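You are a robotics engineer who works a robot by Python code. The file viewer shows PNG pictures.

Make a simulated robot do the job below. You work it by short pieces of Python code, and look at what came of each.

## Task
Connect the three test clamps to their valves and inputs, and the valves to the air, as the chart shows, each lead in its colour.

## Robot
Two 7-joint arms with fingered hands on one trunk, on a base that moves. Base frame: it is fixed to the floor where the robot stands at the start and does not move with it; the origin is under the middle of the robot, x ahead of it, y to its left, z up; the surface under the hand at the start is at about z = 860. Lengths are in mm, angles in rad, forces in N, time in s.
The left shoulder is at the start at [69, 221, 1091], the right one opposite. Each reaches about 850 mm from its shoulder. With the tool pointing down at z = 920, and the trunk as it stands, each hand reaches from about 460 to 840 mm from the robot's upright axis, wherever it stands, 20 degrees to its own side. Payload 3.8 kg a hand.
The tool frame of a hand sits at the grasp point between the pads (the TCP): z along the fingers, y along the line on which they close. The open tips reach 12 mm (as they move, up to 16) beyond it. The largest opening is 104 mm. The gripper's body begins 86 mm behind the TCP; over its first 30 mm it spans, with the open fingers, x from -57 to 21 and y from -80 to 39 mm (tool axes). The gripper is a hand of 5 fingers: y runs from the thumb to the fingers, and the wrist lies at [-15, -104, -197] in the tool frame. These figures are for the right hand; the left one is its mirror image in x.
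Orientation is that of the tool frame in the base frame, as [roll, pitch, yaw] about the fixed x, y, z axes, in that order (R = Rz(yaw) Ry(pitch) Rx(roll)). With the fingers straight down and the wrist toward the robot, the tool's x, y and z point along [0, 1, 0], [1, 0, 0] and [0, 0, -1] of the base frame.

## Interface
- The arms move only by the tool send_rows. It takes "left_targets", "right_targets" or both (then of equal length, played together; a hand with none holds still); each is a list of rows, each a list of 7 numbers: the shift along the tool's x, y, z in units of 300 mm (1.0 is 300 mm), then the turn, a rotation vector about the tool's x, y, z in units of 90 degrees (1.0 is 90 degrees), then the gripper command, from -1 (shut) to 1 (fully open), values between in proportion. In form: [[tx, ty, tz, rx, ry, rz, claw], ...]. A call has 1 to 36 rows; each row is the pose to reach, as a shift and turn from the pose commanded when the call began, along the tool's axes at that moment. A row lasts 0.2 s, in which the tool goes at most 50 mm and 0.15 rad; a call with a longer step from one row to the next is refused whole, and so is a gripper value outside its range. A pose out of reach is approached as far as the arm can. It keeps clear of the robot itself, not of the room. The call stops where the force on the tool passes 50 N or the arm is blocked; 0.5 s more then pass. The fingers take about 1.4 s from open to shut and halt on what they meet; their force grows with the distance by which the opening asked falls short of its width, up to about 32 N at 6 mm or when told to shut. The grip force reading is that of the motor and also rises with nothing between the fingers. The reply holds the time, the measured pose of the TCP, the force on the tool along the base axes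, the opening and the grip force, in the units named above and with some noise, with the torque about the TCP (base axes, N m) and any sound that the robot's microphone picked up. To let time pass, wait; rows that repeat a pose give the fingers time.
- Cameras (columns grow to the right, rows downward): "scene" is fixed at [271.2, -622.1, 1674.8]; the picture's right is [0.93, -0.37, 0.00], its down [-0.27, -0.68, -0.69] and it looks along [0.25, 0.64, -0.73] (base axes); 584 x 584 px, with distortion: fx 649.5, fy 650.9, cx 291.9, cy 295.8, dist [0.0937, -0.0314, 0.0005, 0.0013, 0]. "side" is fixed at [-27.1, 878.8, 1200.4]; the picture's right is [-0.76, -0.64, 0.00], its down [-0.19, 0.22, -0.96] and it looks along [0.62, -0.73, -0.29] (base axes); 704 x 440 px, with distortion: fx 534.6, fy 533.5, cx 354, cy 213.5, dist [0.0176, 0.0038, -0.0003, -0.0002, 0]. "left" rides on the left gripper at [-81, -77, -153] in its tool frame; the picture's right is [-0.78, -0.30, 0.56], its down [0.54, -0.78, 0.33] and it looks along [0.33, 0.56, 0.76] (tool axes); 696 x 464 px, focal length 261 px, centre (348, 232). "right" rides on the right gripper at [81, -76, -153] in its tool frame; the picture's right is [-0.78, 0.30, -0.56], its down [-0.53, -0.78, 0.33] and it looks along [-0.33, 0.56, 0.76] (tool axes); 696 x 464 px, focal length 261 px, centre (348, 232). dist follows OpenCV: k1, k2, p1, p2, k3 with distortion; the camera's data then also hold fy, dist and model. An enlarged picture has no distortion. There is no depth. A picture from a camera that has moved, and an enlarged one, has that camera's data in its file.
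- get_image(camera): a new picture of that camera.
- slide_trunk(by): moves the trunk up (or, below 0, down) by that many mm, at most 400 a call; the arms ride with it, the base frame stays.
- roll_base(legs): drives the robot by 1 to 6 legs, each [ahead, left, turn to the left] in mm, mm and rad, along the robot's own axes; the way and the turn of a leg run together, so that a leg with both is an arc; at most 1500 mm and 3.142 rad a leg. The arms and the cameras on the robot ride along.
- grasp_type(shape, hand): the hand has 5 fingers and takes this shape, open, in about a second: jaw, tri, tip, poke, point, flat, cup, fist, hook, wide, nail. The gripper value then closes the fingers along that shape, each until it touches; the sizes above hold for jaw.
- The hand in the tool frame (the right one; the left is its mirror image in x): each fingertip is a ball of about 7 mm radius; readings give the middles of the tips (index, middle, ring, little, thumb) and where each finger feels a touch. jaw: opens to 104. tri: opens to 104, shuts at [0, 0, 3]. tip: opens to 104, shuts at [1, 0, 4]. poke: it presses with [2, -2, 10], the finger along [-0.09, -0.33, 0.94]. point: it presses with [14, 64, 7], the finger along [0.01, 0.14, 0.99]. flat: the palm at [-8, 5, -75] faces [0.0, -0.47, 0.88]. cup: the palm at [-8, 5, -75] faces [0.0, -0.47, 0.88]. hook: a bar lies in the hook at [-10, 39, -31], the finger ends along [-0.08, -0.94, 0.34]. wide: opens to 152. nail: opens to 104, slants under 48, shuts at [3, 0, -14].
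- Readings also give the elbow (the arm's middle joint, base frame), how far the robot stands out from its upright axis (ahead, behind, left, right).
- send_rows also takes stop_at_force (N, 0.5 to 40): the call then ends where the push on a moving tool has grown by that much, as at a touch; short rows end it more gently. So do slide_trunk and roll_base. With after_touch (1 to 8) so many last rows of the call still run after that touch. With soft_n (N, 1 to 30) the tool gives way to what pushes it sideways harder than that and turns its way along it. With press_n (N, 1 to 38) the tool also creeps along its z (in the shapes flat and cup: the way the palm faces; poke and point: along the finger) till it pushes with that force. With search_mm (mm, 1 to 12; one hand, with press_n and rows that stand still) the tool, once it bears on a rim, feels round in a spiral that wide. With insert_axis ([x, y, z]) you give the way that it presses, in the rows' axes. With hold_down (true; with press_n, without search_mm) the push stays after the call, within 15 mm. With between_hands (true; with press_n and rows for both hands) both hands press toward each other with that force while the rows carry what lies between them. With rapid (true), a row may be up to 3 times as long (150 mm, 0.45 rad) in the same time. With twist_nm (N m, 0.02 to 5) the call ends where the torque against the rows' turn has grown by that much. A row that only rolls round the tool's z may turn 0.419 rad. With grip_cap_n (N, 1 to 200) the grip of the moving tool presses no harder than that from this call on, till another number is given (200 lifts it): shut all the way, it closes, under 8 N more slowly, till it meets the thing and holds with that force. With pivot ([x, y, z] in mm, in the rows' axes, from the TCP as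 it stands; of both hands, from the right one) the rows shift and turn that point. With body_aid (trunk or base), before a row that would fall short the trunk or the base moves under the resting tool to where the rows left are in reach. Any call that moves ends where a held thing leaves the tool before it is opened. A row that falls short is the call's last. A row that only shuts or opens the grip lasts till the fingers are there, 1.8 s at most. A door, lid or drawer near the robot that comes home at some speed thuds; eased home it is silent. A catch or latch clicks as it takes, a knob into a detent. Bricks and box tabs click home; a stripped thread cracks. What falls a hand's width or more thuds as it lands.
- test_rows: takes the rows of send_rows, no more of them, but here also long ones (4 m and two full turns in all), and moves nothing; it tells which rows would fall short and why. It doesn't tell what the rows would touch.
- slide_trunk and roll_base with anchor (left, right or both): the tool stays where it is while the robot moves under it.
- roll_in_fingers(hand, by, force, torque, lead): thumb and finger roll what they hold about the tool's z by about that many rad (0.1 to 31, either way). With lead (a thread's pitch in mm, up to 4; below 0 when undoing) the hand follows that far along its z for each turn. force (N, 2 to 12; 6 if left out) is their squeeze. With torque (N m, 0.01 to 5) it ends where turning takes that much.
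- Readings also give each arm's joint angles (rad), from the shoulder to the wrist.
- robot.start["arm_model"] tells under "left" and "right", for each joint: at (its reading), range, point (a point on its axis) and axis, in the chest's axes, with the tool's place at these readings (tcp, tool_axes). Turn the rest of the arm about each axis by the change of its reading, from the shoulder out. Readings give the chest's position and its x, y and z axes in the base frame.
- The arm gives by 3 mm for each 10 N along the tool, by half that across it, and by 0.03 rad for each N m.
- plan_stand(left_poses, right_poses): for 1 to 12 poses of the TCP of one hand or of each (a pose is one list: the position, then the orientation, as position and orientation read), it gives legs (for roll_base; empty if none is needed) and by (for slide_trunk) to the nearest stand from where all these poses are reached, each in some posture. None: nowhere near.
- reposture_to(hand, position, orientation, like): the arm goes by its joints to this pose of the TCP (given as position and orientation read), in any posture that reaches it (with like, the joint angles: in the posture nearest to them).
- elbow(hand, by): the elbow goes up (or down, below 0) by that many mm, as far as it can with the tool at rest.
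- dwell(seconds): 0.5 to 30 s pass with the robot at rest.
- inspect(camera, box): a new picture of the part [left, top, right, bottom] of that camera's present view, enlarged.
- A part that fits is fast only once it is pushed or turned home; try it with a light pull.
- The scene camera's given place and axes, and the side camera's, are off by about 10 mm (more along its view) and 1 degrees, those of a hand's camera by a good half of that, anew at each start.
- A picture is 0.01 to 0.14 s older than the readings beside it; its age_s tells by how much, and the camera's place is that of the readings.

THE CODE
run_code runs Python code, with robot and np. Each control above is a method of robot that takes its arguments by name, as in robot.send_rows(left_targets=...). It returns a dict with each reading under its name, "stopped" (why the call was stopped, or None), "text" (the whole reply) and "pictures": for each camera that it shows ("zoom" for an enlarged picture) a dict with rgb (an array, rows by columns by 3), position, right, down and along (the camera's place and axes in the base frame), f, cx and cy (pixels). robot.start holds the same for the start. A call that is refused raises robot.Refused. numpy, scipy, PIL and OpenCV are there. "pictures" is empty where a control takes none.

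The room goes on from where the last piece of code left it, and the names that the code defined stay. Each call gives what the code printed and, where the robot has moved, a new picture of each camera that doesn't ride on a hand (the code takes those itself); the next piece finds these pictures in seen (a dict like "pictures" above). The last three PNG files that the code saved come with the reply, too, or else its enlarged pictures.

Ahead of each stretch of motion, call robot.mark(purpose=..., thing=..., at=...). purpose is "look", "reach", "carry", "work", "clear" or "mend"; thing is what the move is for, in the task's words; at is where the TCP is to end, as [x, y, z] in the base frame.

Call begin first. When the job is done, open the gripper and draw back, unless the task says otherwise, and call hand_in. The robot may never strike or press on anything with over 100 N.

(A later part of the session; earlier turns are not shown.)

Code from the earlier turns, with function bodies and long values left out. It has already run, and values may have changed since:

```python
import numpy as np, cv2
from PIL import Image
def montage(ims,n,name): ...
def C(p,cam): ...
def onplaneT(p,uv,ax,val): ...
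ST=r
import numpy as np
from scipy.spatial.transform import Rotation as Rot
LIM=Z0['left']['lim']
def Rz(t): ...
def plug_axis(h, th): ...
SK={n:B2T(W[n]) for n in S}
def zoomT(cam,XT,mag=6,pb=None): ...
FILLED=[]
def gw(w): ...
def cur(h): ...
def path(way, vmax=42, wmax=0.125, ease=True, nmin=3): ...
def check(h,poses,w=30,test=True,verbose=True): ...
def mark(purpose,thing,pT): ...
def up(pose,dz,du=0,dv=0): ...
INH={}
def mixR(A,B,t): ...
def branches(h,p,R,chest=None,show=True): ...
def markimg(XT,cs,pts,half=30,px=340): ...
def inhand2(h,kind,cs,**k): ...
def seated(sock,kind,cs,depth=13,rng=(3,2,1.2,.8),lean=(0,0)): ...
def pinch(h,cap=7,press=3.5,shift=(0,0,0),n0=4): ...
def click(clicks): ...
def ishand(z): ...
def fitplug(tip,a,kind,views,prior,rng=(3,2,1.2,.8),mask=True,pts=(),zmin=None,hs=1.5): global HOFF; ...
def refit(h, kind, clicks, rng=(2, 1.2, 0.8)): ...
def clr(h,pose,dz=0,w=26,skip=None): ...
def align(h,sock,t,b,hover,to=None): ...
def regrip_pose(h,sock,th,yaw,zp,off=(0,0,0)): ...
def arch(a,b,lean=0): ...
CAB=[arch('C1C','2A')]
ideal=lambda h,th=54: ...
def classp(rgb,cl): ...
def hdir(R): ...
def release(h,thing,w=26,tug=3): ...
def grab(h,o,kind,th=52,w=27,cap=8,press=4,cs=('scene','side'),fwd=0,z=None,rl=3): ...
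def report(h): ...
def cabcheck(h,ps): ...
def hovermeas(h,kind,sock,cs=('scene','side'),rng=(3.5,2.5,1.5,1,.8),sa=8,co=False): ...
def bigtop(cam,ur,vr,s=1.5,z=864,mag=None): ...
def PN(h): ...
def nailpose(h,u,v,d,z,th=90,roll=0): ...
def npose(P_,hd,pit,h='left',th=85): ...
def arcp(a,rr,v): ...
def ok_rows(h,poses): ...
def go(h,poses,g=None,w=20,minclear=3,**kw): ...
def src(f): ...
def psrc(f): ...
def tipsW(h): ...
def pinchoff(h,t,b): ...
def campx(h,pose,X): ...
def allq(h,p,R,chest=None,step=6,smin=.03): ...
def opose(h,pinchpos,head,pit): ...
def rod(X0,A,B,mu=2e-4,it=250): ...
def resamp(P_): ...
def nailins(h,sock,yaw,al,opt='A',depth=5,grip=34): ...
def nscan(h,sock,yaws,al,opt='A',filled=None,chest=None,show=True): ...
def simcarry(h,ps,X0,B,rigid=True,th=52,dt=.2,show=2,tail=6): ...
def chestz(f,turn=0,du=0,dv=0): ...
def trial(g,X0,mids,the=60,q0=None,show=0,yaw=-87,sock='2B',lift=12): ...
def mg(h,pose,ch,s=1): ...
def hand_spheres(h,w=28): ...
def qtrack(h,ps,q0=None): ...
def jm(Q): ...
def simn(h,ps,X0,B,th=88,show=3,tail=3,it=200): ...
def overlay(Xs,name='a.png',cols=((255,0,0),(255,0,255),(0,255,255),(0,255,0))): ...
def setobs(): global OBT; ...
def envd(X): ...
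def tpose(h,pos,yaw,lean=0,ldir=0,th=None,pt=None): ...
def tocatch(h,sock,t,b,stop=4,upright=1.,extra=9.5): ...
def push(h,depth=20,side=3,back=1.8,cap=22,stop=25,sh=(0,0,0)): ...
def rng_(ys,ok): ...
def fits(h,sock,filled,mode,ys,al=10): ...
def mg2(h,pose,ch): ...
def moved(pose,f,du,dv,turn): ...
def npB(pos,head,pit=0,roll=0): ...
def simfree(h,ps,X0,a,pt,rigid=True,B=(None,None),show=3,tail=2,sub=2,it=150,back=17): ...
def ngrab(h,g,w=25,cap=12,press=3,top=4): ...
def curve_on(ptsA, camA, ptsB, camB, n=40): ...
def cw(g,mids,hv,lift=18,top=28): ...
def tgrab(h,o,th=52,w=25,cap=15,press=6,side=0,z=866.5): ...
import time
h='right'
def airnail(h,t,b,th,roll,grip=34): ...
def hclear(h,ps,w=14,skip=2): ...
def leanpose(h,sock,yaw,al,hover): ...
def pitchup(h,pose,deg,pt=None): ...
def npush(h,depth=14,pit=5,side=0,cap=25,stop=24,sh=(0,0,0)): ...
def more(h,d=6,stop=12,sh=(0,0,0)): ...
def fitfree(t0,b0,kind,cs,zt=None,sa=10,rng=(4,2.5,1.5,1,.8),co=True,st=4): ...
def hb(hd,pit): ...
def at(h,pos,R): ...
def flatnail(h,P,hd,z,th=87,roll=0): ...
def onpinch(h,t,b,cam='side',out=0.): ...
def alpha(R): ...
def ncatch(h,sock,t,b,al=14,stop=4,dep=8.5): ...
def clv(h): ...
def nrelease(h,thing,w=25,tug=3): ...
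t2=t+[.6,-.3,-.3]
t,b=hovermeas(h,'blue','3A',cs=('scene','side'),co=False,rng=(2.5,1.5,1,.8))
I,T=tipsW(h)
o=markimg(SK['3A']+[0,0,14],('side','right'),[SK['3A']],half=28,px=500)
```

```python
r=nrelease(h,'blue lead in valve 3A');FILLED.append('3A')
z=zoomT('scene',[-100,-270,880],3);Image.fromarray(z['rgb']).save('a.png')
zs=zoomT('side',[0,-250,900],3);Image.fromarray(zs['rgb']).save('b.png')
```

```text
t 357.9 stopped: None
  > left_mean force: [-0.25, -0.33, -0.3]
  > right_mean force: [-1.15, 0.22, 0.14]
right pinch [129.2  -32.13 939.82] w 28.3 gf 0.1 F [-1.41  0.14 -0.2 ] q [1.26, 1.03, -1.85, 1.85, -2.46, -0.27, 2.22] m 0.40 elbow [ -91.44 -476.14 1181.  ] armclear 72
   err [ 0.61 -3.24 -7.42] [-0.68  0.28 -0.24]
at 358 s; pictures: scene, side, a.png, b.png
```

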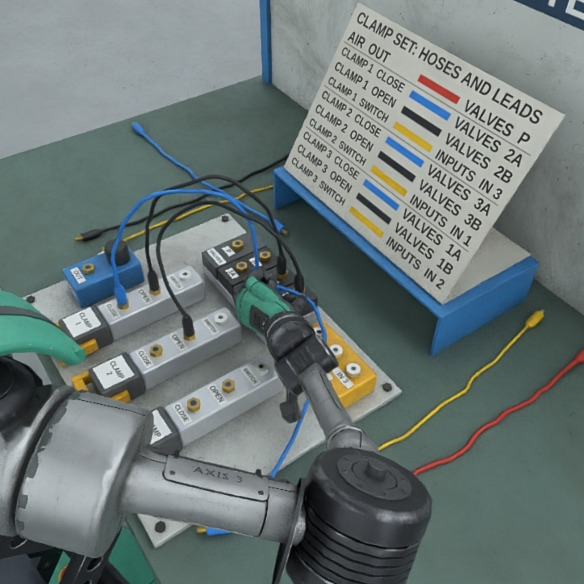

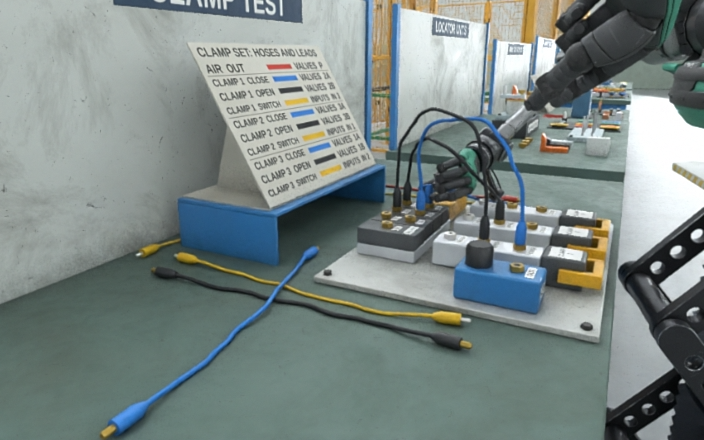

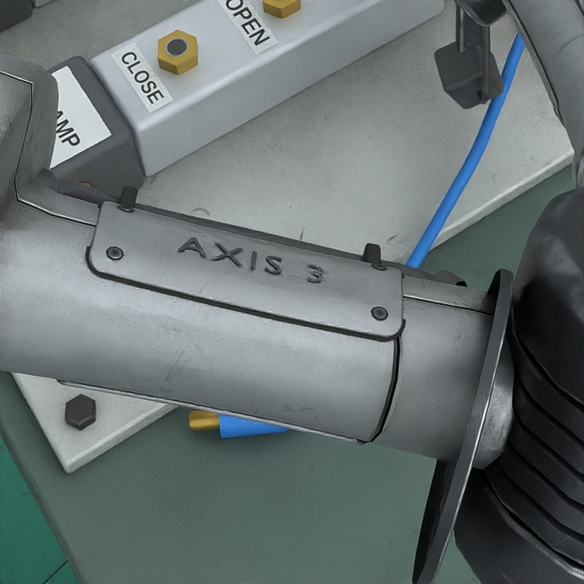

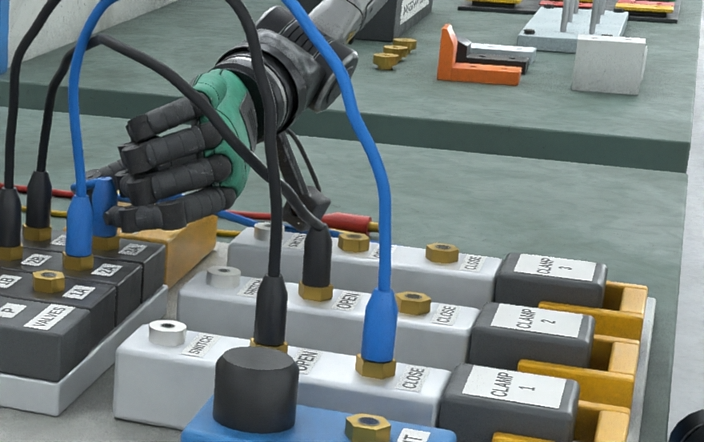

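```python
t0=onplaneT(z,np.array([190,421.]),2,867.8);t1=onplaneT(z,np.array([285,424.]),2,867.8);hd0=np.degrees(np.arctan2(*(t0-t1)[[1,0]]));print(t0,t1,hd0)
for px in((413,265),(450,200),(490,120),(520,40)):print(onplaneT(z,np.array(px,float),2,876))
PT=t0;PB_=hb(hd0,0)
for d_ in(-30,0):
    g=flatnail(h,PT-PB_*33.5,hd0+d_,867.6,85,-1.5);clr(h,g,w=24);branches(h,*g)
c=cur(h);pre=up(g,60)
way=[c,(c[0]-c[1][:,2]*42+[0,0,6],c[1]),at(h,(30,-135,1005),mixR(c[1],g[1],.2)),at(h,(-70,-250,1000),mixR(c[1],g[1],.7)),pre]
ps=path(way,vmax=36,wmax=.12);print(hclear(h,ps,25).round());check(h,ps,25);print(qtrack(h,ps)[::3].round(2))
```

```text
[-149.41 -267.71  867.8 ] [-117.09 -291.4   867.8 ] 143.76350982435068
[ -34.9  -264.27  876.  ]
[  -3.41 -246.73  876.  ]
[  35.51 -222.38  876.  ]
[  73.08 -193.66  876.  ]
clear env 0 table [  3. -30. -15.] | nuts 121 [  4.  41. -56.] | plugs 244 [  3.  46. -36.]
   q6+1 -0.05 [2.36, 1.0, 2.6, 2.56, 2.4, 0.9, -0.69] elbow [-123.17 -504.18 1329.76]
   q6-1 -0.05 [2.36, 1.0, 2.6, 2.56, -0.74, -0.9, 2.45] elbow [-123.17 -504.18 1329.76]
clear env -7 panel [  3.  40. -16.] | nuts 105 [  3.  46. -36.] | plugs 230 [  3.  46. -36.]
   q6+1 0.08 [2.64, 1.04, 2.45, 2.44, 1.89, 0.41, -0.64] elbow [-157.13 -520.79 1349.64]
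   q6-1 0.08 [2.64, 1.04, 2.45, 2.44, -1.25, -0.41, 2.51] elbow [-157.13 -520.79 1349.64]
[  4.  28.  54.  69.  76.  83.  85.  88.  92.  98. 101. 105. 107. 100.  91.  72.  58.  52.]
18 rows; min: hand 21@0, plugs 3@0, arm 81@0, other 478@14, body 117@17, joint% -16@12 valves  jump 1.33 qend [1.52, 2.24, -2.19, 2.58, -1.73, 0.57, 2.62]
   test: right hand would fall short: row 8, 9, 10, 11, 12, 13, 14, 15, 16, 17, 18 (row 8: joint 4 at its end (1 is at the shoulder); short by 11.0 mm and 0.052 rad; the last pose is in reach with the trunk moved by 50.0 mm; with body_aid the robot looks for a place from which the rows are in reach)
[[ 1.27  1.06 -1.86  1.89 -2.45 -0.26  2.21]
 [ 1.47  1.42 -2.01  2.27 -2.37 -0.12  2.31]
 [ 1.84  1.8  -2.33  2.49 -1.47  0.17  1.61]
 [ 1.73  2.09 -2.18  2.61 -1.58  0.4   1.97]
 [ 1.61  2.25 -2.05  2.67 -1.56  0.55  2.24]
 [ 1.52  2.26 -2.13  2.62 -1.67  0.57  2.52]]
at 358 s; pictures: scene, side
```

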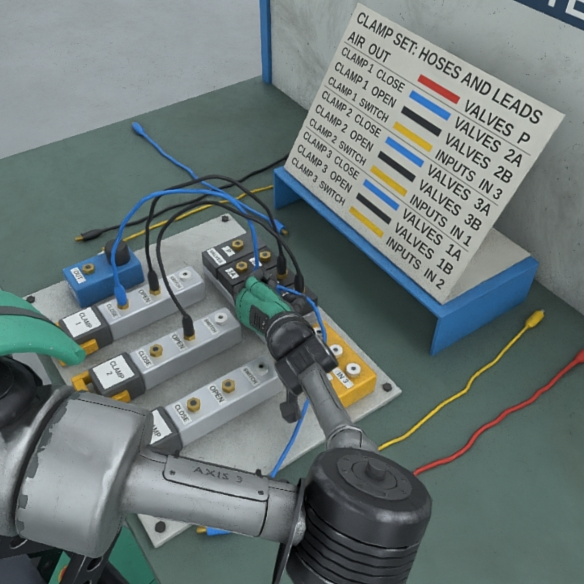

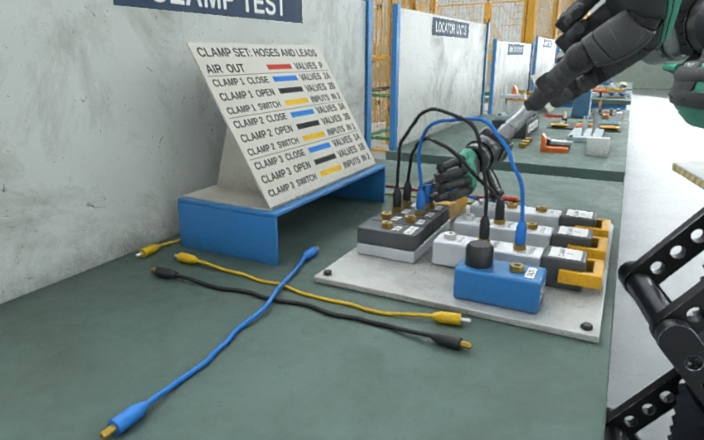

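```python
P0=PT-PB_*25
for hd_ in(165,175,185):
    g=flatnail(h,P0,hd_,876,87,-7);print(hd_);clr(h,g,w=26);branches(h,*g)
g=flatnail(h,P0,178,876,87,-7);pre=up(g,45)
best_=[]
for yw in(0,15,30):
  for zz in(970,1000):
    way=[c,(c[0]-c[1][:,2]*42+[0,0,6],c[1]),at(h,(45,-150,995),Rz(np.radians(yw))@mixR(c[1],g[1],.25)),at(h,(-50,-265,zz),Rz(np.radians(yw*.7))@mixR(c[1],g[1],.75)),pre]
    ps=path(way,vmax=36,wmax=.12);Q=qtrack(h,ps);print(yw,zz,len(ps),hclear(h,ps,25)[2:].min().round(),'jm %.2f'%jm(Q),Q[:,3].max().round(2),Q[-1].round(2),ok_rows(h,ps)[0]);best_.append(way)
```

```text
165
clear env 3 panel [  3.  30. -15.] | nuts 97 [  3.  47. -36.] | plugs 226 [  3.  47. -36.]
   q6+1 0.15 [-0.99, 0.6, 0.51, 2.36, -1.67, 1.09, 1.96] elbow [-445.01 -502.35 1109.96]
   q6-1 0.15 [-0.99, 0.6, 0.51, 2.36, 1.47, -1.09, -1.18] elbow [-445.01 -502.35 1109.96]
175
clear env 3 panel [  3.  30. -15.] | nuts 99 [  3.  47. -36.] | plugs 228 [  3.  47. -36.]
   q6+1 0.20 [-0.93, 0.68, 0.48, 2.31, -1.61, 1.19, 1.87] elbow [-419.7  -514.03 1105.17]
   q6-1 0.20 [-0.93, 0.68, 0.48, 2.31, 1.53, -1.19, -1.27] elbow [-419.7  -514.03 1105.17]
185
clear env 3 panel [  3.  30. -15.] | nuts 102 [  3.  47. -36.] | plugs 229 [-28.  32. -35.]
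   q6+1 0.25 [-0.89, 0.81, 0.44, 2.27, -1.53, 1.23, 1.78] elbow [-386.25 -533.77 1114.81]
   q6-1 0.25 [-0.89, 0.81, 0.44, 2.27, 1.61, -1.23, -1.37] elbow [-386.25 -533.77 1114.81]
0 970 16 47.0 jm -0.29 2.4 [ 1.56  2.03 -2.16  2.4  -1.19  0.8   1.8 ] False
0 1000 16 47.0 jm -0.40 2.42 [ 1.62  2.05 -2.2   2.4  -1.22  0.83  1.82] False
15 970 17 47.0 jm -0.57 2.4 [ 1.56  2.03 -2.16  2.4  -1.19  0.8   1.8 ] False
15 1000 17 47.0 jm -0.57 2.4 [ 1.56  2.03 -2.16  2.4  -1.19  0.8   1.8 ] False
30 970 19 47.0 jm -0.57 2.4 [ 1.67  2.07 -2.24  2.4  -1.25  0.85  1.83] False
30 1000 19 47.0 jm -0.57 2.4 [ 1.18  1.96 -1.86  2.4  -1.04  0.66  1.7 ] False
at 358 s; pictures: scene, side
```

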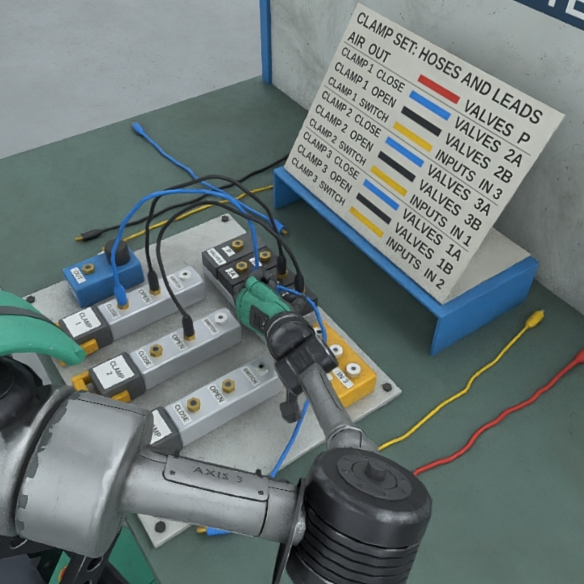

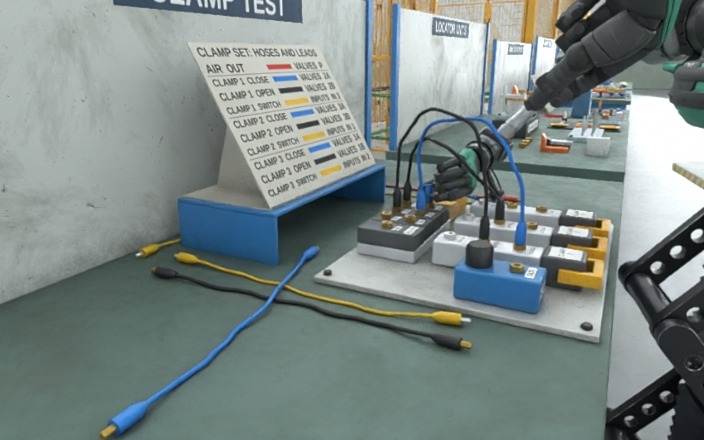

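```python
def optway(h,way,free,w=25,vmax=36,wmax=.12,n=250,sp=30,sr=.22,cmin=25,skip=(2,1),seed=0,T=40,extra=None,q0=None,jw=.3):
    rng=np.random.default_rng(seed);pt=PN(h)
    def mk(x):
        W_=list(way)
        for k,i in enumerate(free):
            p,R=way[i];R2=Rot.from_rotvec(x[k,3:]*sr).as_matrix()@R;W_[i]=(p+R@pt+x[k,:3]*sp-R2@pt,R2)
        return W_
    def cost(x):
        W_=mk(x)
        try:ps=path(W_,vmax=vmax,wmax=wmax)
        except Exception:return 1e9,None
        Q=qtrack(h,ps,q0);d=hclear(h,ps,w)[skip[0]:len(ps)-skip[1]];m=np.minimum(Q-LIM[:,0],LIM[:,1]-Q).min(1);jp=np.abs(np.diff(Q,axis=0)).max()
        ref=min(jw,m[0],m[-1]);J=np.maximum(0,ref-m).max()*60+np.maximum(0,jw-m[-1])*10+np.maximum(0,cmin-d).max()*.5+len(ps)*.25+(x**2).sum()*.12+max(0,jp-.5)*1.5
        if extra:J+=extra(ps)
        return J,(ps,m.min(),d.min(),jp,Q[-1])
    x=np.zeros((len(free),6));J,o=cost(x);t0=time.time();s=1.
    for i in range(n):
        y=x+rng.normal(size=x.shape)*s*(rng.random(x.shape)<.5);J2,o2=cost(y)
        if J2<J:x,J,o=y,J2,o2
        s=1.1*(1-.75*i/n)
        if time.time()-t0>T:break
    print('opt: %d tries J %.1f rows %d jm %.2f clear %.0f jump %.2f'%(i+1,J,len(o[0]),o[1],o[2],o[3]),'qend',o[4].round(2).tolist(),x.round(1).tolist(),ok_rows(h,o[0]));return o[0]
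KB=np.array([SK['3A']+[0,0,36],(135,-90,955),(115,-150,925),(75,-192,895),(35,-222,880),(-3,-247,875),(-35,-265,868),(-70,-295,864),(-105,-300,866)],float)
CAB.append(KB);setobs()
ps=optway(h,best_[0],[2,3],skip=(3,1))
```

```text
opt: 250 tries J 6.8 rows 17 jm 0.11 clear 48 jump 0.61 qend [0.64, 1.95, -1.4, 2.4, -0.76, 0.51, 1.49] [[0.2, -0.6, 0.0, -0.1, 0.0, -1.1], [1.3, -0.5, -0.5, -0.1, -0.2, 0.2]] (True, 'every row is in reach')
at 358 s; pictures: scene, side
```

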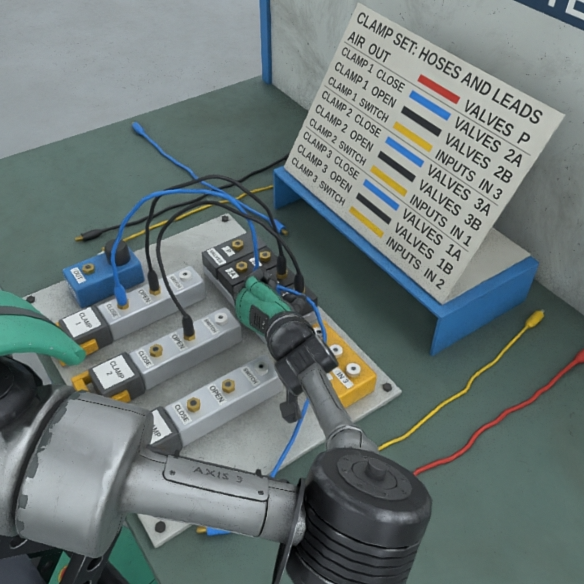

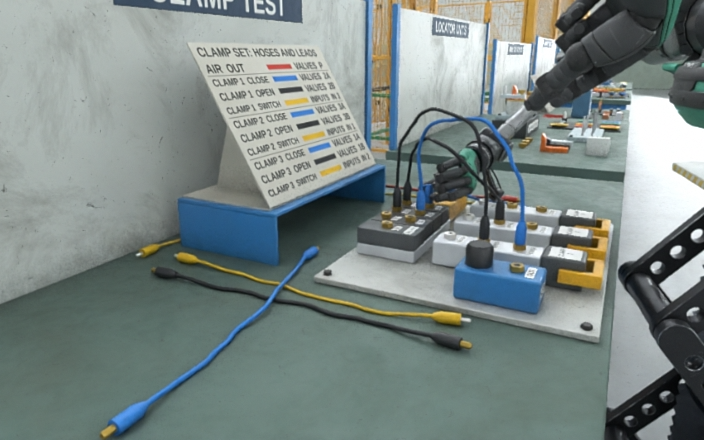

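```python
mark('reach','blue lead for clamp 2 CLOSE',g[0])
r=go(h,ps,gw(26),w=26,minclear=0)
t,b,tl0=seated('3A','blue',('scene','side'))
p=robot.get_image(camera='right')['pictures']['right'];Image.fromarray(cv2.resize(p['rgb'],None,fx=1.5,fy=1.5)).save('a.png')
PT,PB_=fitfree(PT,PB_,'blue',('scene','right'),860.3,sa=18,st=10)
```

```text
17 rows; min: hand 21@0, plugs 3@0, arm 80@0, other 480@0, body 123@16, joint% 11@16 valves  jump 0.61 qend [0.64, 1.95, -1.4, 2.4, -0.76, 0.51, 1.49]
t 362.2 stopped: None
right pinch [-127.33 -280.93  901.83] w 25.4 gf 0.1 F [-0.6  -0.37 -0.2 ] q [0.61, 1.93, -1.4, 2.39, -0.75, 0.5, 1.46] m 0.13 elbow [-272.9  -567.91 1321.  ] armclear 165
   err [ 0.56 -1.13 -1.07] [ 0.12 -0.17 -0.09]
3A depth 12.9 lean [-4.01 -0.97] edges [35, 21] sd [0.13 0.21 0.19 0.24 0.48]
tip [-149.41 -267.71  867.8 ] pinch [-121.98 -287.81  867.8 ] heading 143.8 pitch 0.0 [0, 0] [10.67 11.21  3.62  7.02  6.17]
at 362 s; pictures: scene, side, a.png, m.png
```

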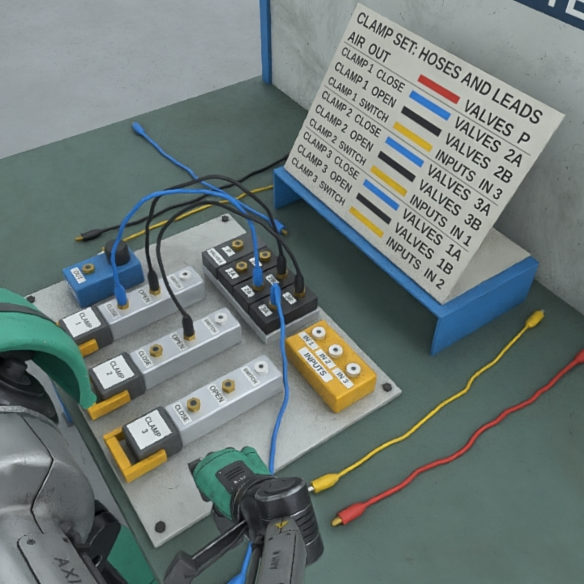

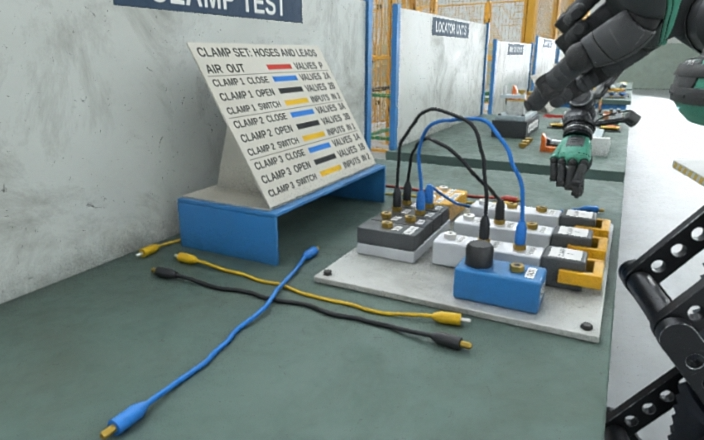

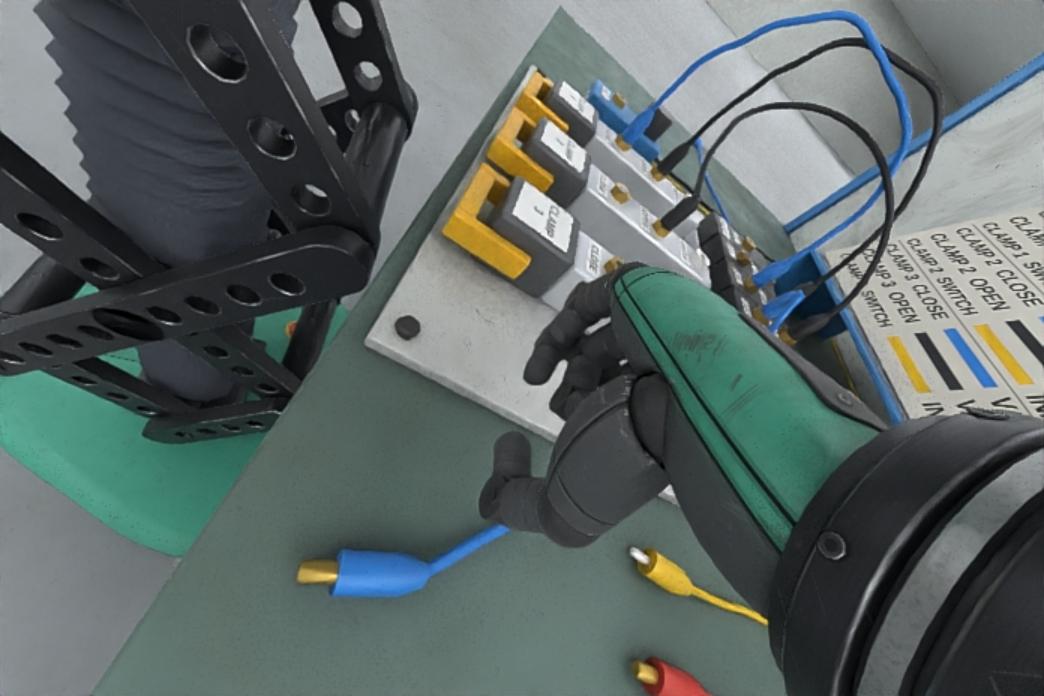

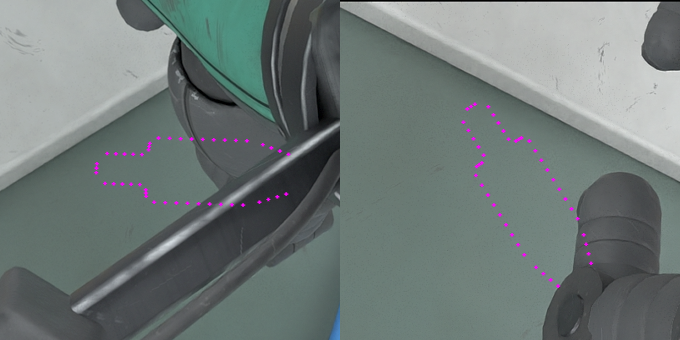

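```python
pr=C(p,'right');t0=onplaneT(pr,np.array([298,573.])/1.5,2,867.8);t1=onplaneT(pr,np.array([430,571.])/1.5,2,867.8);print(t0,t1)
PT,PB_=fitfree(t0,t0-t1,'blue',('scene','right','side'),860.3,sa=8,st=5)
hd0=np.degrees(np.arctan2(PB_[1],PB_[0]));g=flatnail(h,PT-PB_*33.5,hd0,867.6,83,-1.5);clr(h,g,w=24);branches(h,*g)
c=cur(h);ps=path([c,up(g,30),up(g,14)],vmax=25);check(h,ps,25)
```

```text
[-179.13 -359.36  867.8 ] [-129.75 -345.32  867.8 ]
tip [-179.36 -359.67  868.74] pinch [-146.26 -351.9   869.38] heading -166.8 pitch 1.1 [9, 45, 35] [0.15 0.24 0.11 0.18 0.21]
clear env 0 table [  3. -30. -15.] | nuts 166 [-38.  18. -90.] | plugs 291 [-38.  18. -90.]
   q6+1 0.35 [-0.8, 0.65, 0.54, 2.16, -1.65, 1.61, 1.6] elbow [-405.39 -503.66 1087.33]
   q6-1 0.35 [-0.8, 0.65, 0.54, 2.16, 1.49, -1.61, -1.54] elbow [-405.39 -503.66 1087.33]
7 rows; min: hand 14@6, plugs 235@0, arm 140@6, other 489@2, body 126@0, joint% 14@0 table  jump 0.08 qend [0.47, 1.88, -1.32, 2.19, -0.84, 0.75, 1.31]
   test: every row is in reach
at 362 s; pictures: scene, side, m.png
```

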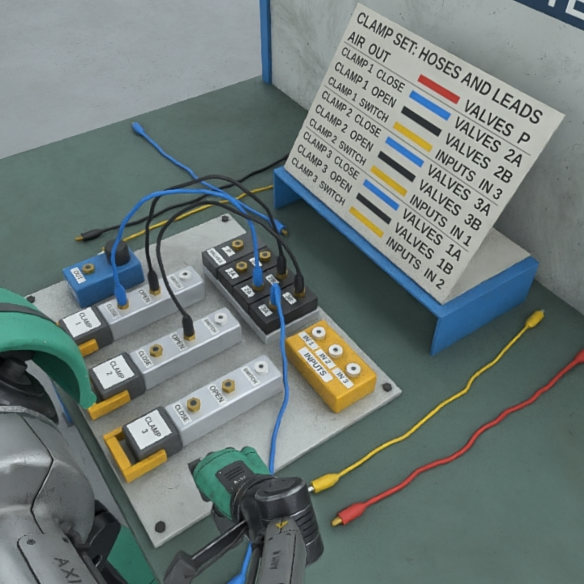

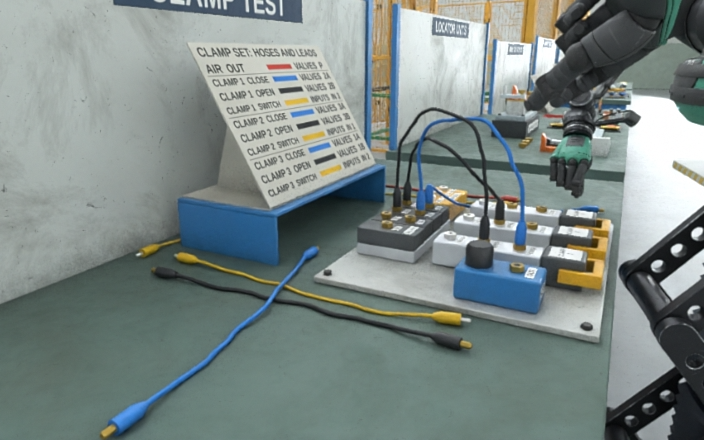

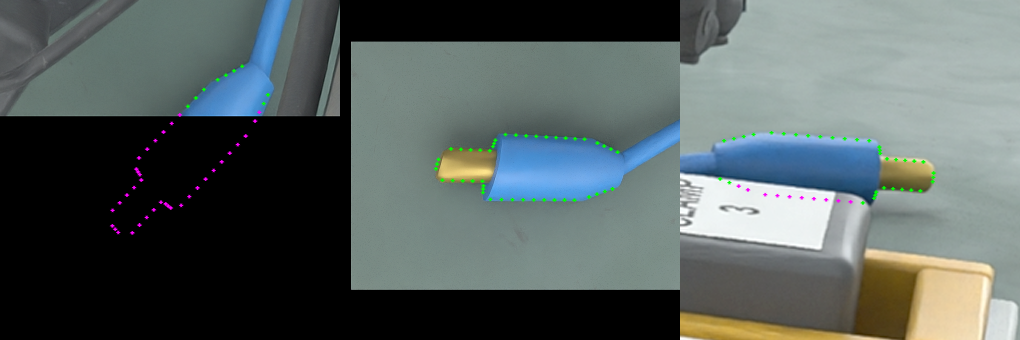

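```python
def ngrab2(h,g,mids=(),w=24,cap=12,press=3,top=4,vmax=22):
    c=cur(h);ps=path([c,*mids,up(g,top)],vmax=vmax,nmin=3);r=go(h,ps,gw(w),w=w,ref=c,minclear=0)
    e=g[0]-cur(h)[0];r=pinch(h,cap=cap,press=press,shift=np.r_[e[:2]*.8,0],n0=3);f=np.array(ST[h+'_fingertips']);print('   tips',f[0],f[4],'z',[float(x[2].round(1)) for x in tipsW(h)]);return r
mark('reach','blue lead for clamp 2 CLOSE',g[0])
r=ngrab2(h,g,[up(g,26)])
p,R=cur(h);INH[h]=((PT-p)@R,PB_@R)
t,b,tl=inhand2(h,'blue',('side','right'));report(h);montage(tl,len(tl),'m.png')
```

```text
7 rows; min: hand 4@6, plugs 235@0, arm 130@6, other 489@2, body 126@0, joint% 14@0 table  jump 0.12 qend [0.59, 1.84, -1.43, 2.17, -0.89, 0.76, 1.33]
t 364.0 stopped: None
right pinch [-148.27 -347.8   853.33] w 24.6 gf 0.1 F [-0.9   0.12  0.4 ] q [0.56, 1.86, -1.4, 2.18, -0.88, 0.75, 1.33] m 0.33 elbow [-256.2  -570.75 1299.4 ] armclear 130
   err [-1.27  3.25  0.04] [ 0.19 -0.02 -0.07]
t 367.1 stopped: None
  > left_mean force: [-0.08, 0.02, 0.07]
  > right_mean force: [0.42, -0.09, 1.39]
  > right_touch: [[3.4, 6.7, -13.5], -, -, -, [3.6, -7.5, -16.0]]
right pinch [-145.8  -351.6   848.83] w 10.3 gf 11.5 F [-0.07  0.12  1.5 ] q [0.55, 1.84, -1.4, 2.17, -0.87, 0.75, 1.32] m 0.35 elbow [-256.8  -567.31 1297.3 ] armclear 125
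   err [ 0.19  2.06 -4.46] [ 0.19 -0.02 -0.13]
   tips [  3.9  11.6 -13.9] [  3.3 -13.2 -15.9] z [867.2, 868.4]
tip [-177.9  -363.04  868.69] moved in hand [ 1.46 -3.37 -0.06] lean [-54.79 -16.74] edges [21, 35] sd [0.16 1.34 0.45 0.51 0.36]
in hand: theta 82.6 skew -3.9 pinch from tip 32.6 lateral -0.4 outward -1.2
at 367 s; pictures: scene, side, m.png
```

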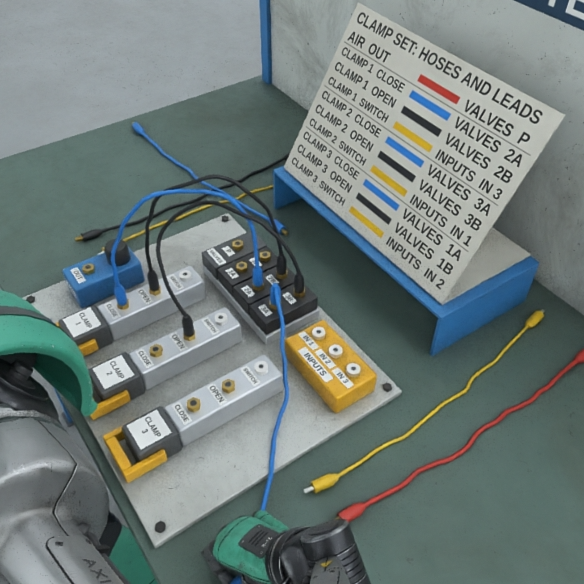

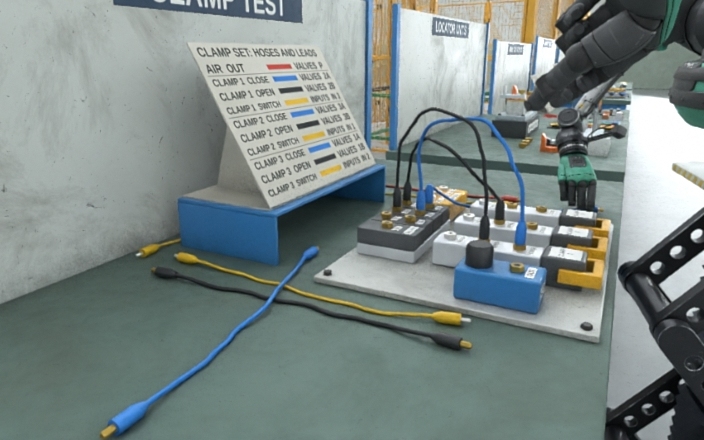

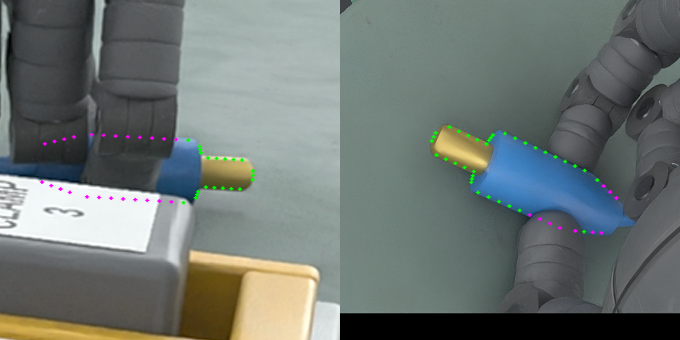

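```python
CAB.pop();setobs()
c=cur(h);INH[h]=(np.array([36,-2.5,-12.]),plug_axis(h,np.radians(84)))
X0=resamp([(-132,-348,868),(-95,-318,864),(-40,-270,872),(10,-215,882),(50,-160,903),(88,-100,935),SK['3A']+[0,0,36]]);print(np.linalg.norm(np.diff(X0,axis=0),axis=1).sum())
hv=leanpose(h,'C2C',60,10,9)
def mkway(a,b_,d):return [c,up(c,22),at(h,(-128,-305,945),mixR(c[1],hv[1],a)),at(h,(-110,-200,990),mixR(c[1],hv[1],b_)),at(h,(-88,-70,988),pitchup(h,hv,d)[1]),up(hv,7),hv]
for a,b_,d in((.4,.8,0),(.3,.6,15),(.3,.55,28)):
    ps=path(mkway(a,b_,d),vmax=28,wmax=.10);print(a,b_,d,hclear(h,ps)[1:].min())
    o=simfree(h,ps,X0,INH[h][1],PN(h),rigid=True,B=(SK['3A']+[0,0,36],None),show=5,back=16,tail=4)
```

```text
415.59768753782095
0.4 0.8 0 15.681015027783602
0 [-146. -353.  875.] piv -1 skew 10 q1 [ -48. -289.  879.] mid [  12. -208.  897.] q3 [  66. -125.  926.] end [117. -43. 962.] dir 58/-22
5 [-137. -330.  929.] piv 8 skew -1 q1 [ -31. -283.  931.] mid [  43. -218.  904.] q3 [  91. -129.  913.] end [117. -42. 962.] dir 76/-34
10 [-122. -276.  965.] piv 5 skew -8 q1 [ -22. -253. 1014.] mid [  73. -226.  991.] q3 [ 124. -144.  962.] end [117. -42. 962.] dir 101/-5
15 [-108. -186.  990.] piv 1 skew -2 q1 [ -57. -157. 1092.] mid [  28. -112. 1119.] q3 [  95.  -68. 1059.] end [117. -42. 962.] dir 62/76
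20 [-85. -53. 987.] piv 3 skew -1 q1 [ -55.  -32. 1097.] mid [  34.   -4. 1126.] q3 [ 105.   -9. 1058.] end [117. -42. 962.] dir -92/68
25 [-77. -14. 963.] piv 3 skew -0 q1 [ -51.    4. 1076.] mid [  37.   18. 1116.] q3 [ 111.   -2. 1056.] end [117. -43. 962.] dir -102/65
0.3 0.6 15 15.68101502778364
0 [-146. -353.  875.] piv -1 skew 10 q1 [ -48. -289.  880.] mid [  12. -208.  897.] q3 [  66. -125.  926.] end [117. -43. 962.] dir 58/-22
5 [-131. -316.  937.] piv 7 skew -4 q1 [ -21. -280.  937.] mid [  52. -221.  901.] q3 [  91. -128.  912.] end [117. -42. 962.] dir 74/-34
10 [-114. -222.  987.] piv 1 skew -9 q1 [ -16. -212. 1047.] mid [  83. -208. 1034.] q3 [ 137. -139.  989.] end [117. -42. 962.] dir 110/10
15 [-93. -94. 989.] piv 5 skew 4 q1 [ -61.  -27. 1078.] mid [   4.   46. 1079.] q3 [  79.   35. 1017.] end [117. -42. 962.] dir -71/28
20 [-77. -14. 963.] piv 3 skew 2 q1 [ -55.   19. 1072.] mid [  27.   66. 1084.] q3 [  91.   41. 1015.] end [117. -43. 962.] dir -72/24
22 [-77. -14. 963.] piv 3 skew 2 q1 [ -55.   19. 1072.] mid [  27.   66. 1084.] q3 [  91.   41. 1015.] end [117. -43. 962.] dir -72/24
0.3 0.55 28 15.681015027783602
0 [-146. -353.  875.] piv -1 skew 10 q1 [ -48. -289.  879.] mid [  12. -208.  897.] q3 [  66. -125.  926.] end [117. -43. 962.] dir 58/-22
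5 [-132. -317.  937.] piv 7 skew -4 q1 [ -22. -281.  936.] mid [  52. -221.  901.] q3 [  91. -128.  912.] end [117. -42. 962.] dir 74/-34
10 [-112. -214.  989.] piv 1 skew -9 q1 [ -13. -206. 1046.] mid [  86. -207. 1030.] q3 [ 140. -139.  984.] end [117. -42. 962.] dir 112/7
15 [-91. -83. 988.] piv 6 skew 6 q1 [ -57.    3. 1057.] mid [   3.   78. 1034.] q3 [ 78.  50. 980.] end [117. -42. 962.] dir -73/3
20 [-77. -16. 974.] piv 8 skew -0 q1 [ -39.   36. 1064.] mid [  34.   93. 1033.] q3 [ 90.  55. 964.] end [117. -43. 962.] dir -76/-11
24 [-77. -14. 963.] piv 9 skew 0 q1 [ -42.   36. 1055.] mid [  32.   94. 1030.] q3 [ 90.  55. 964.] end [117. -43. 962.] dir -76/-11
at 367 s; pictures: none, as the robot has not moved
```

```python
ps=optway(h,mkway(.38,.76,5),[2,3],w=14,vmax=28,wmax=.10,n=120,sp=12,sr=.1,skip=(2,3))
o=simfree(h,ps,X0,INH[h][1],PN(h),rigid=True,B=(SK['3A']+[0,0,36],None),show=30,back=16,tail=4)
mark('carry','blue lead to clamp 2 CLOSE',hv[0])
r=go(h,ps,-1,w=14,ref=c)
time.sleep(1.2)
t,b=hovermeas(h,'blue','C2C',cs=('scene','side'),co=True)
```

```text
opt: 120 tries J 15.2 rows 23 jm 0.16 clear 38 jump 0.26 qend [0.98, 1.16, -1.73, 2.2, 0.11, 0.36, -0.77] [[0.0, 0.0, -0.2, -0.1, 0.3, 0.4], [1.2, -0.4, -1.7, 0.1, 1.1, 1.4]] (True, 'every row is in reach')
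0 [-146. -353.  875.] piv -1 skew 10 q1 [ -48. -289.  880.] mid [  12. -208.  897.] q3 [  66. -125.  926.] end [117. -43. 962.] dir 58/-22
24 [-77. -14. 963.] piv -1 skew 5 q1 [ -69.    8. 1078.] mid [  15.   37. 1108.] q3 [  87.   16. 1041.] end [117. -43. 962.] dir -70/48
23 rows; min: hand 7@0, plugs 14@22, arm 58@22, other 398@20, body 83@17, joint% 16@18 table  jump 0.26 qend [0.98, 1.16, -1.73, 2.2, 0.11, 0.36, -0.77]
t 371.9 stopped: None
  > right_touch: [[3.2, 7.0, -14.6], -, -, -, [3.1, -8.1, -14.9]]
right pinch [-69.92   2.51 961.52] w 9.6 gf 11.8 F [-0.89 -0.71  0.5 ] q [0.88, 1.16, -1.63, 2.19, -0.01, 0.36, -0.67] m 0.32 elbow [-140.53 -511.92 1152.3 ] armclear 56
   err [-1.68  0.58 -0.7 ] [-0.31 -0.05  0.2 ]
in hand: theta 84.4 skew -1.9 pinch from tip 33.4 lateral 1.6 outward 2.2
tip-socket [-1.13  3.72  7.28] lean [-0.49 -5.05] edges [0, 37, 22] sd [0.29 2.02 0.61 0.63 0.69] [array([-0.99, -0.02,  0.07])]
at 372 s; pictures: scene, side, m.png
```

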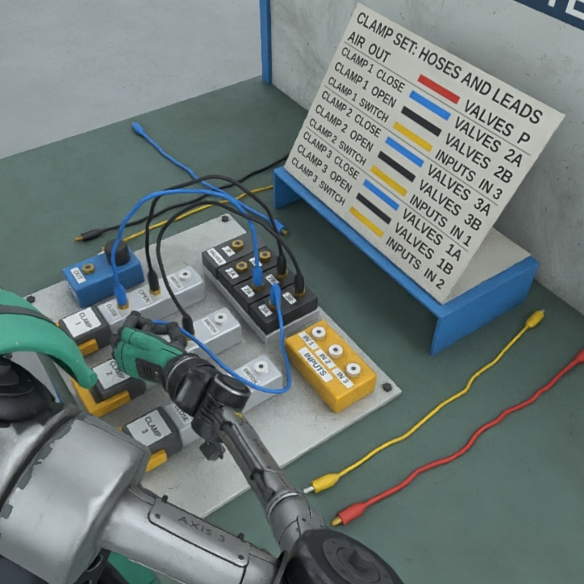

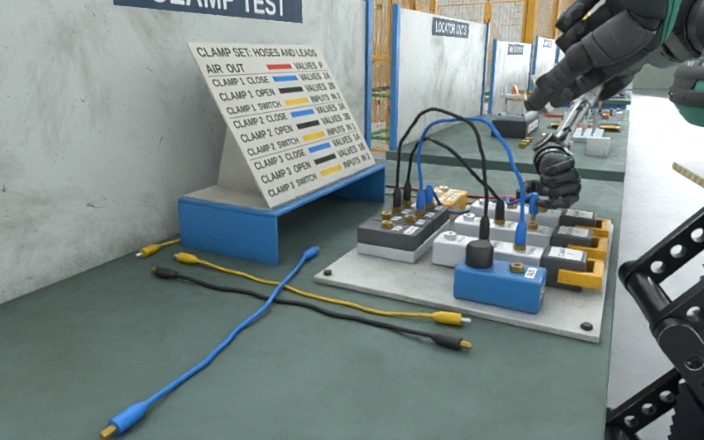

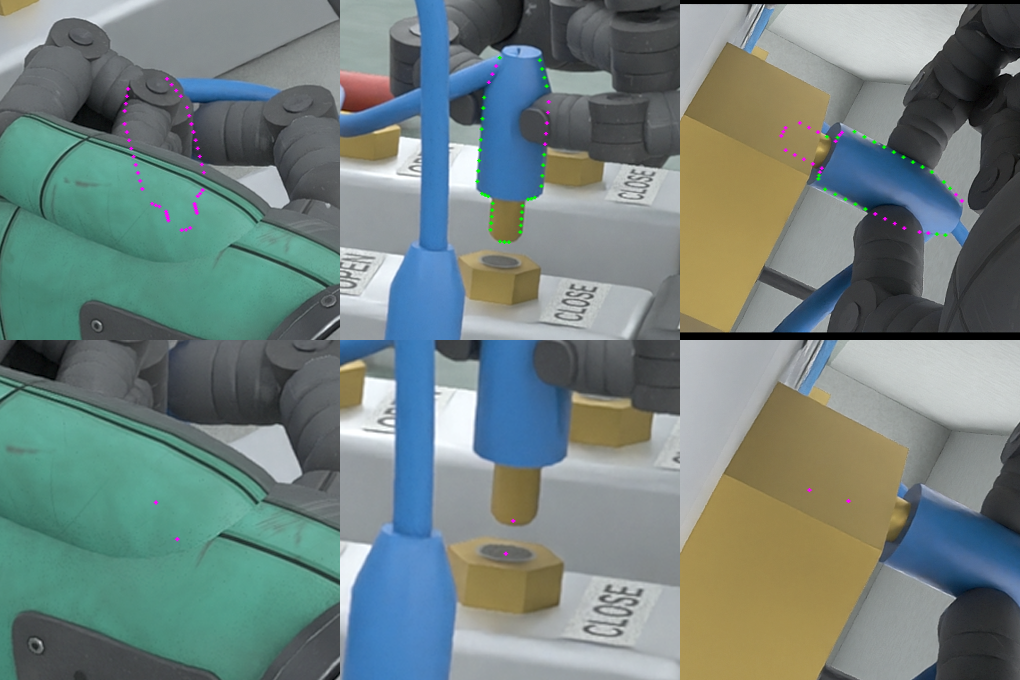

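```python
t2=onpinch(h,t,b,out=-.2);print(t2-SK['C2C'],alpha(cur(h)[1]))
mark('work','blue lead into clamp 2 CLOSE',cur(h)[0]-[0,0,22])
r=ncatch(h,'C2C',t2,b,al=14,stop=4.5,dep=7.5)
o=markimg(SK['C2C']+[0,0,14],('side','right'),[SK['C2C']],half=28,px=500);montage(o,2,'a.png')
```

```text
[-0.67  0.23  6.24] 10.242287518231025
clear [16. 15. 14. 12. 10.  8. 10. 12. 14.]
t 374.4 stopped: stopped in row 9 (right hand): the force on the tool changed by as much as was asked; the commanded pose now lies on the row's line, as far along as the tool got
  > right_touch: [[3.1, 7.6, -13.6], -, -, -, [4.2, -8.1, -14.4]]
right pinch [-68.13   1.43 947.99] w 9.5 gf 12.4 F [-0.12 -0.07 -0.7 ] q [0.9, 1.14, -1.66, 2.17, -0.04, 0.35, -0.62] m 0.34 elbow [-136.55 -507.85 1152.1 ] armclear 53
   err [1.42 2.23 1.19] [ 1.64 -0.55 -0.09]
pinch over socket [ 1.39  2.24 28.02] L 34.8
at 374 s; pictures: scene, side, a.png
```

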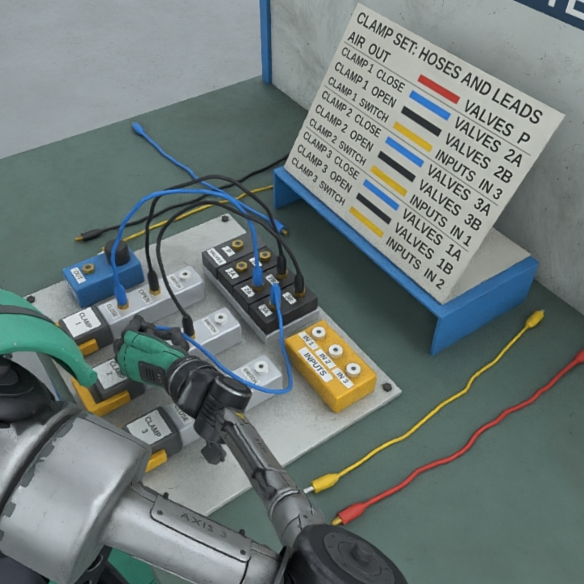

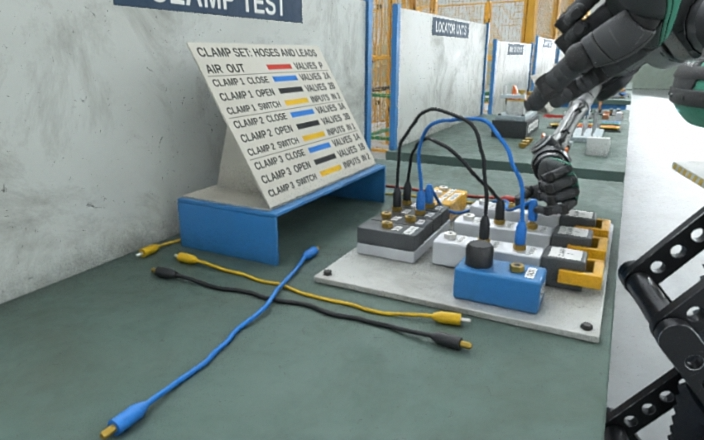

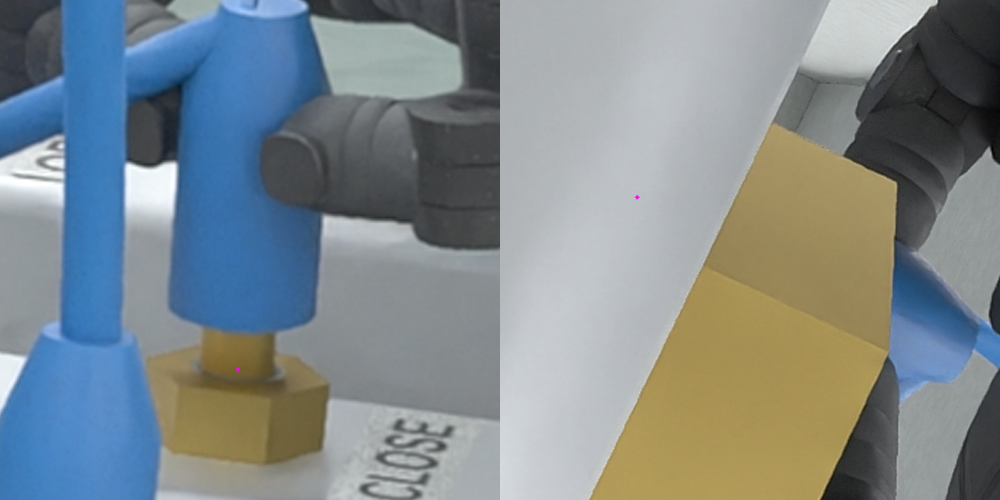

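```python
r=npush(h,16.5,6,side=3.2,stop=23,sh=(.8,-2,0))
o=markimg(SK['C2C']+[0,0,14],('side',),[SK['C2C']],half=28,px=500);montage(o,1,'a.png')
```

```text
clear [7.2]
t 376.5 stopped: None
  > right_touch: [[3.1, 8.2, -12.9], -, -, -, [0.7, -7.1, -15.6]]
  > heard: snap
right pinch [-68.11  -0.84 936.49] w 8.1 gf 25.7 F [-3.7   1.73 13.9 ] q [1.05, 1.13, -1.79, 2.18, -0.11, 0.3, -0.44] m 0.34 elbow [-123.62 -499.99 1167.6 ] armclear 57
   err [-3.17  1.91  6.91] [-0.16  0.22  0.1 ]
[2.9, 11.5, -13.1] [0.9, -11.5, -15.5]
at 376 s; pictures: scene, side, a.png
```

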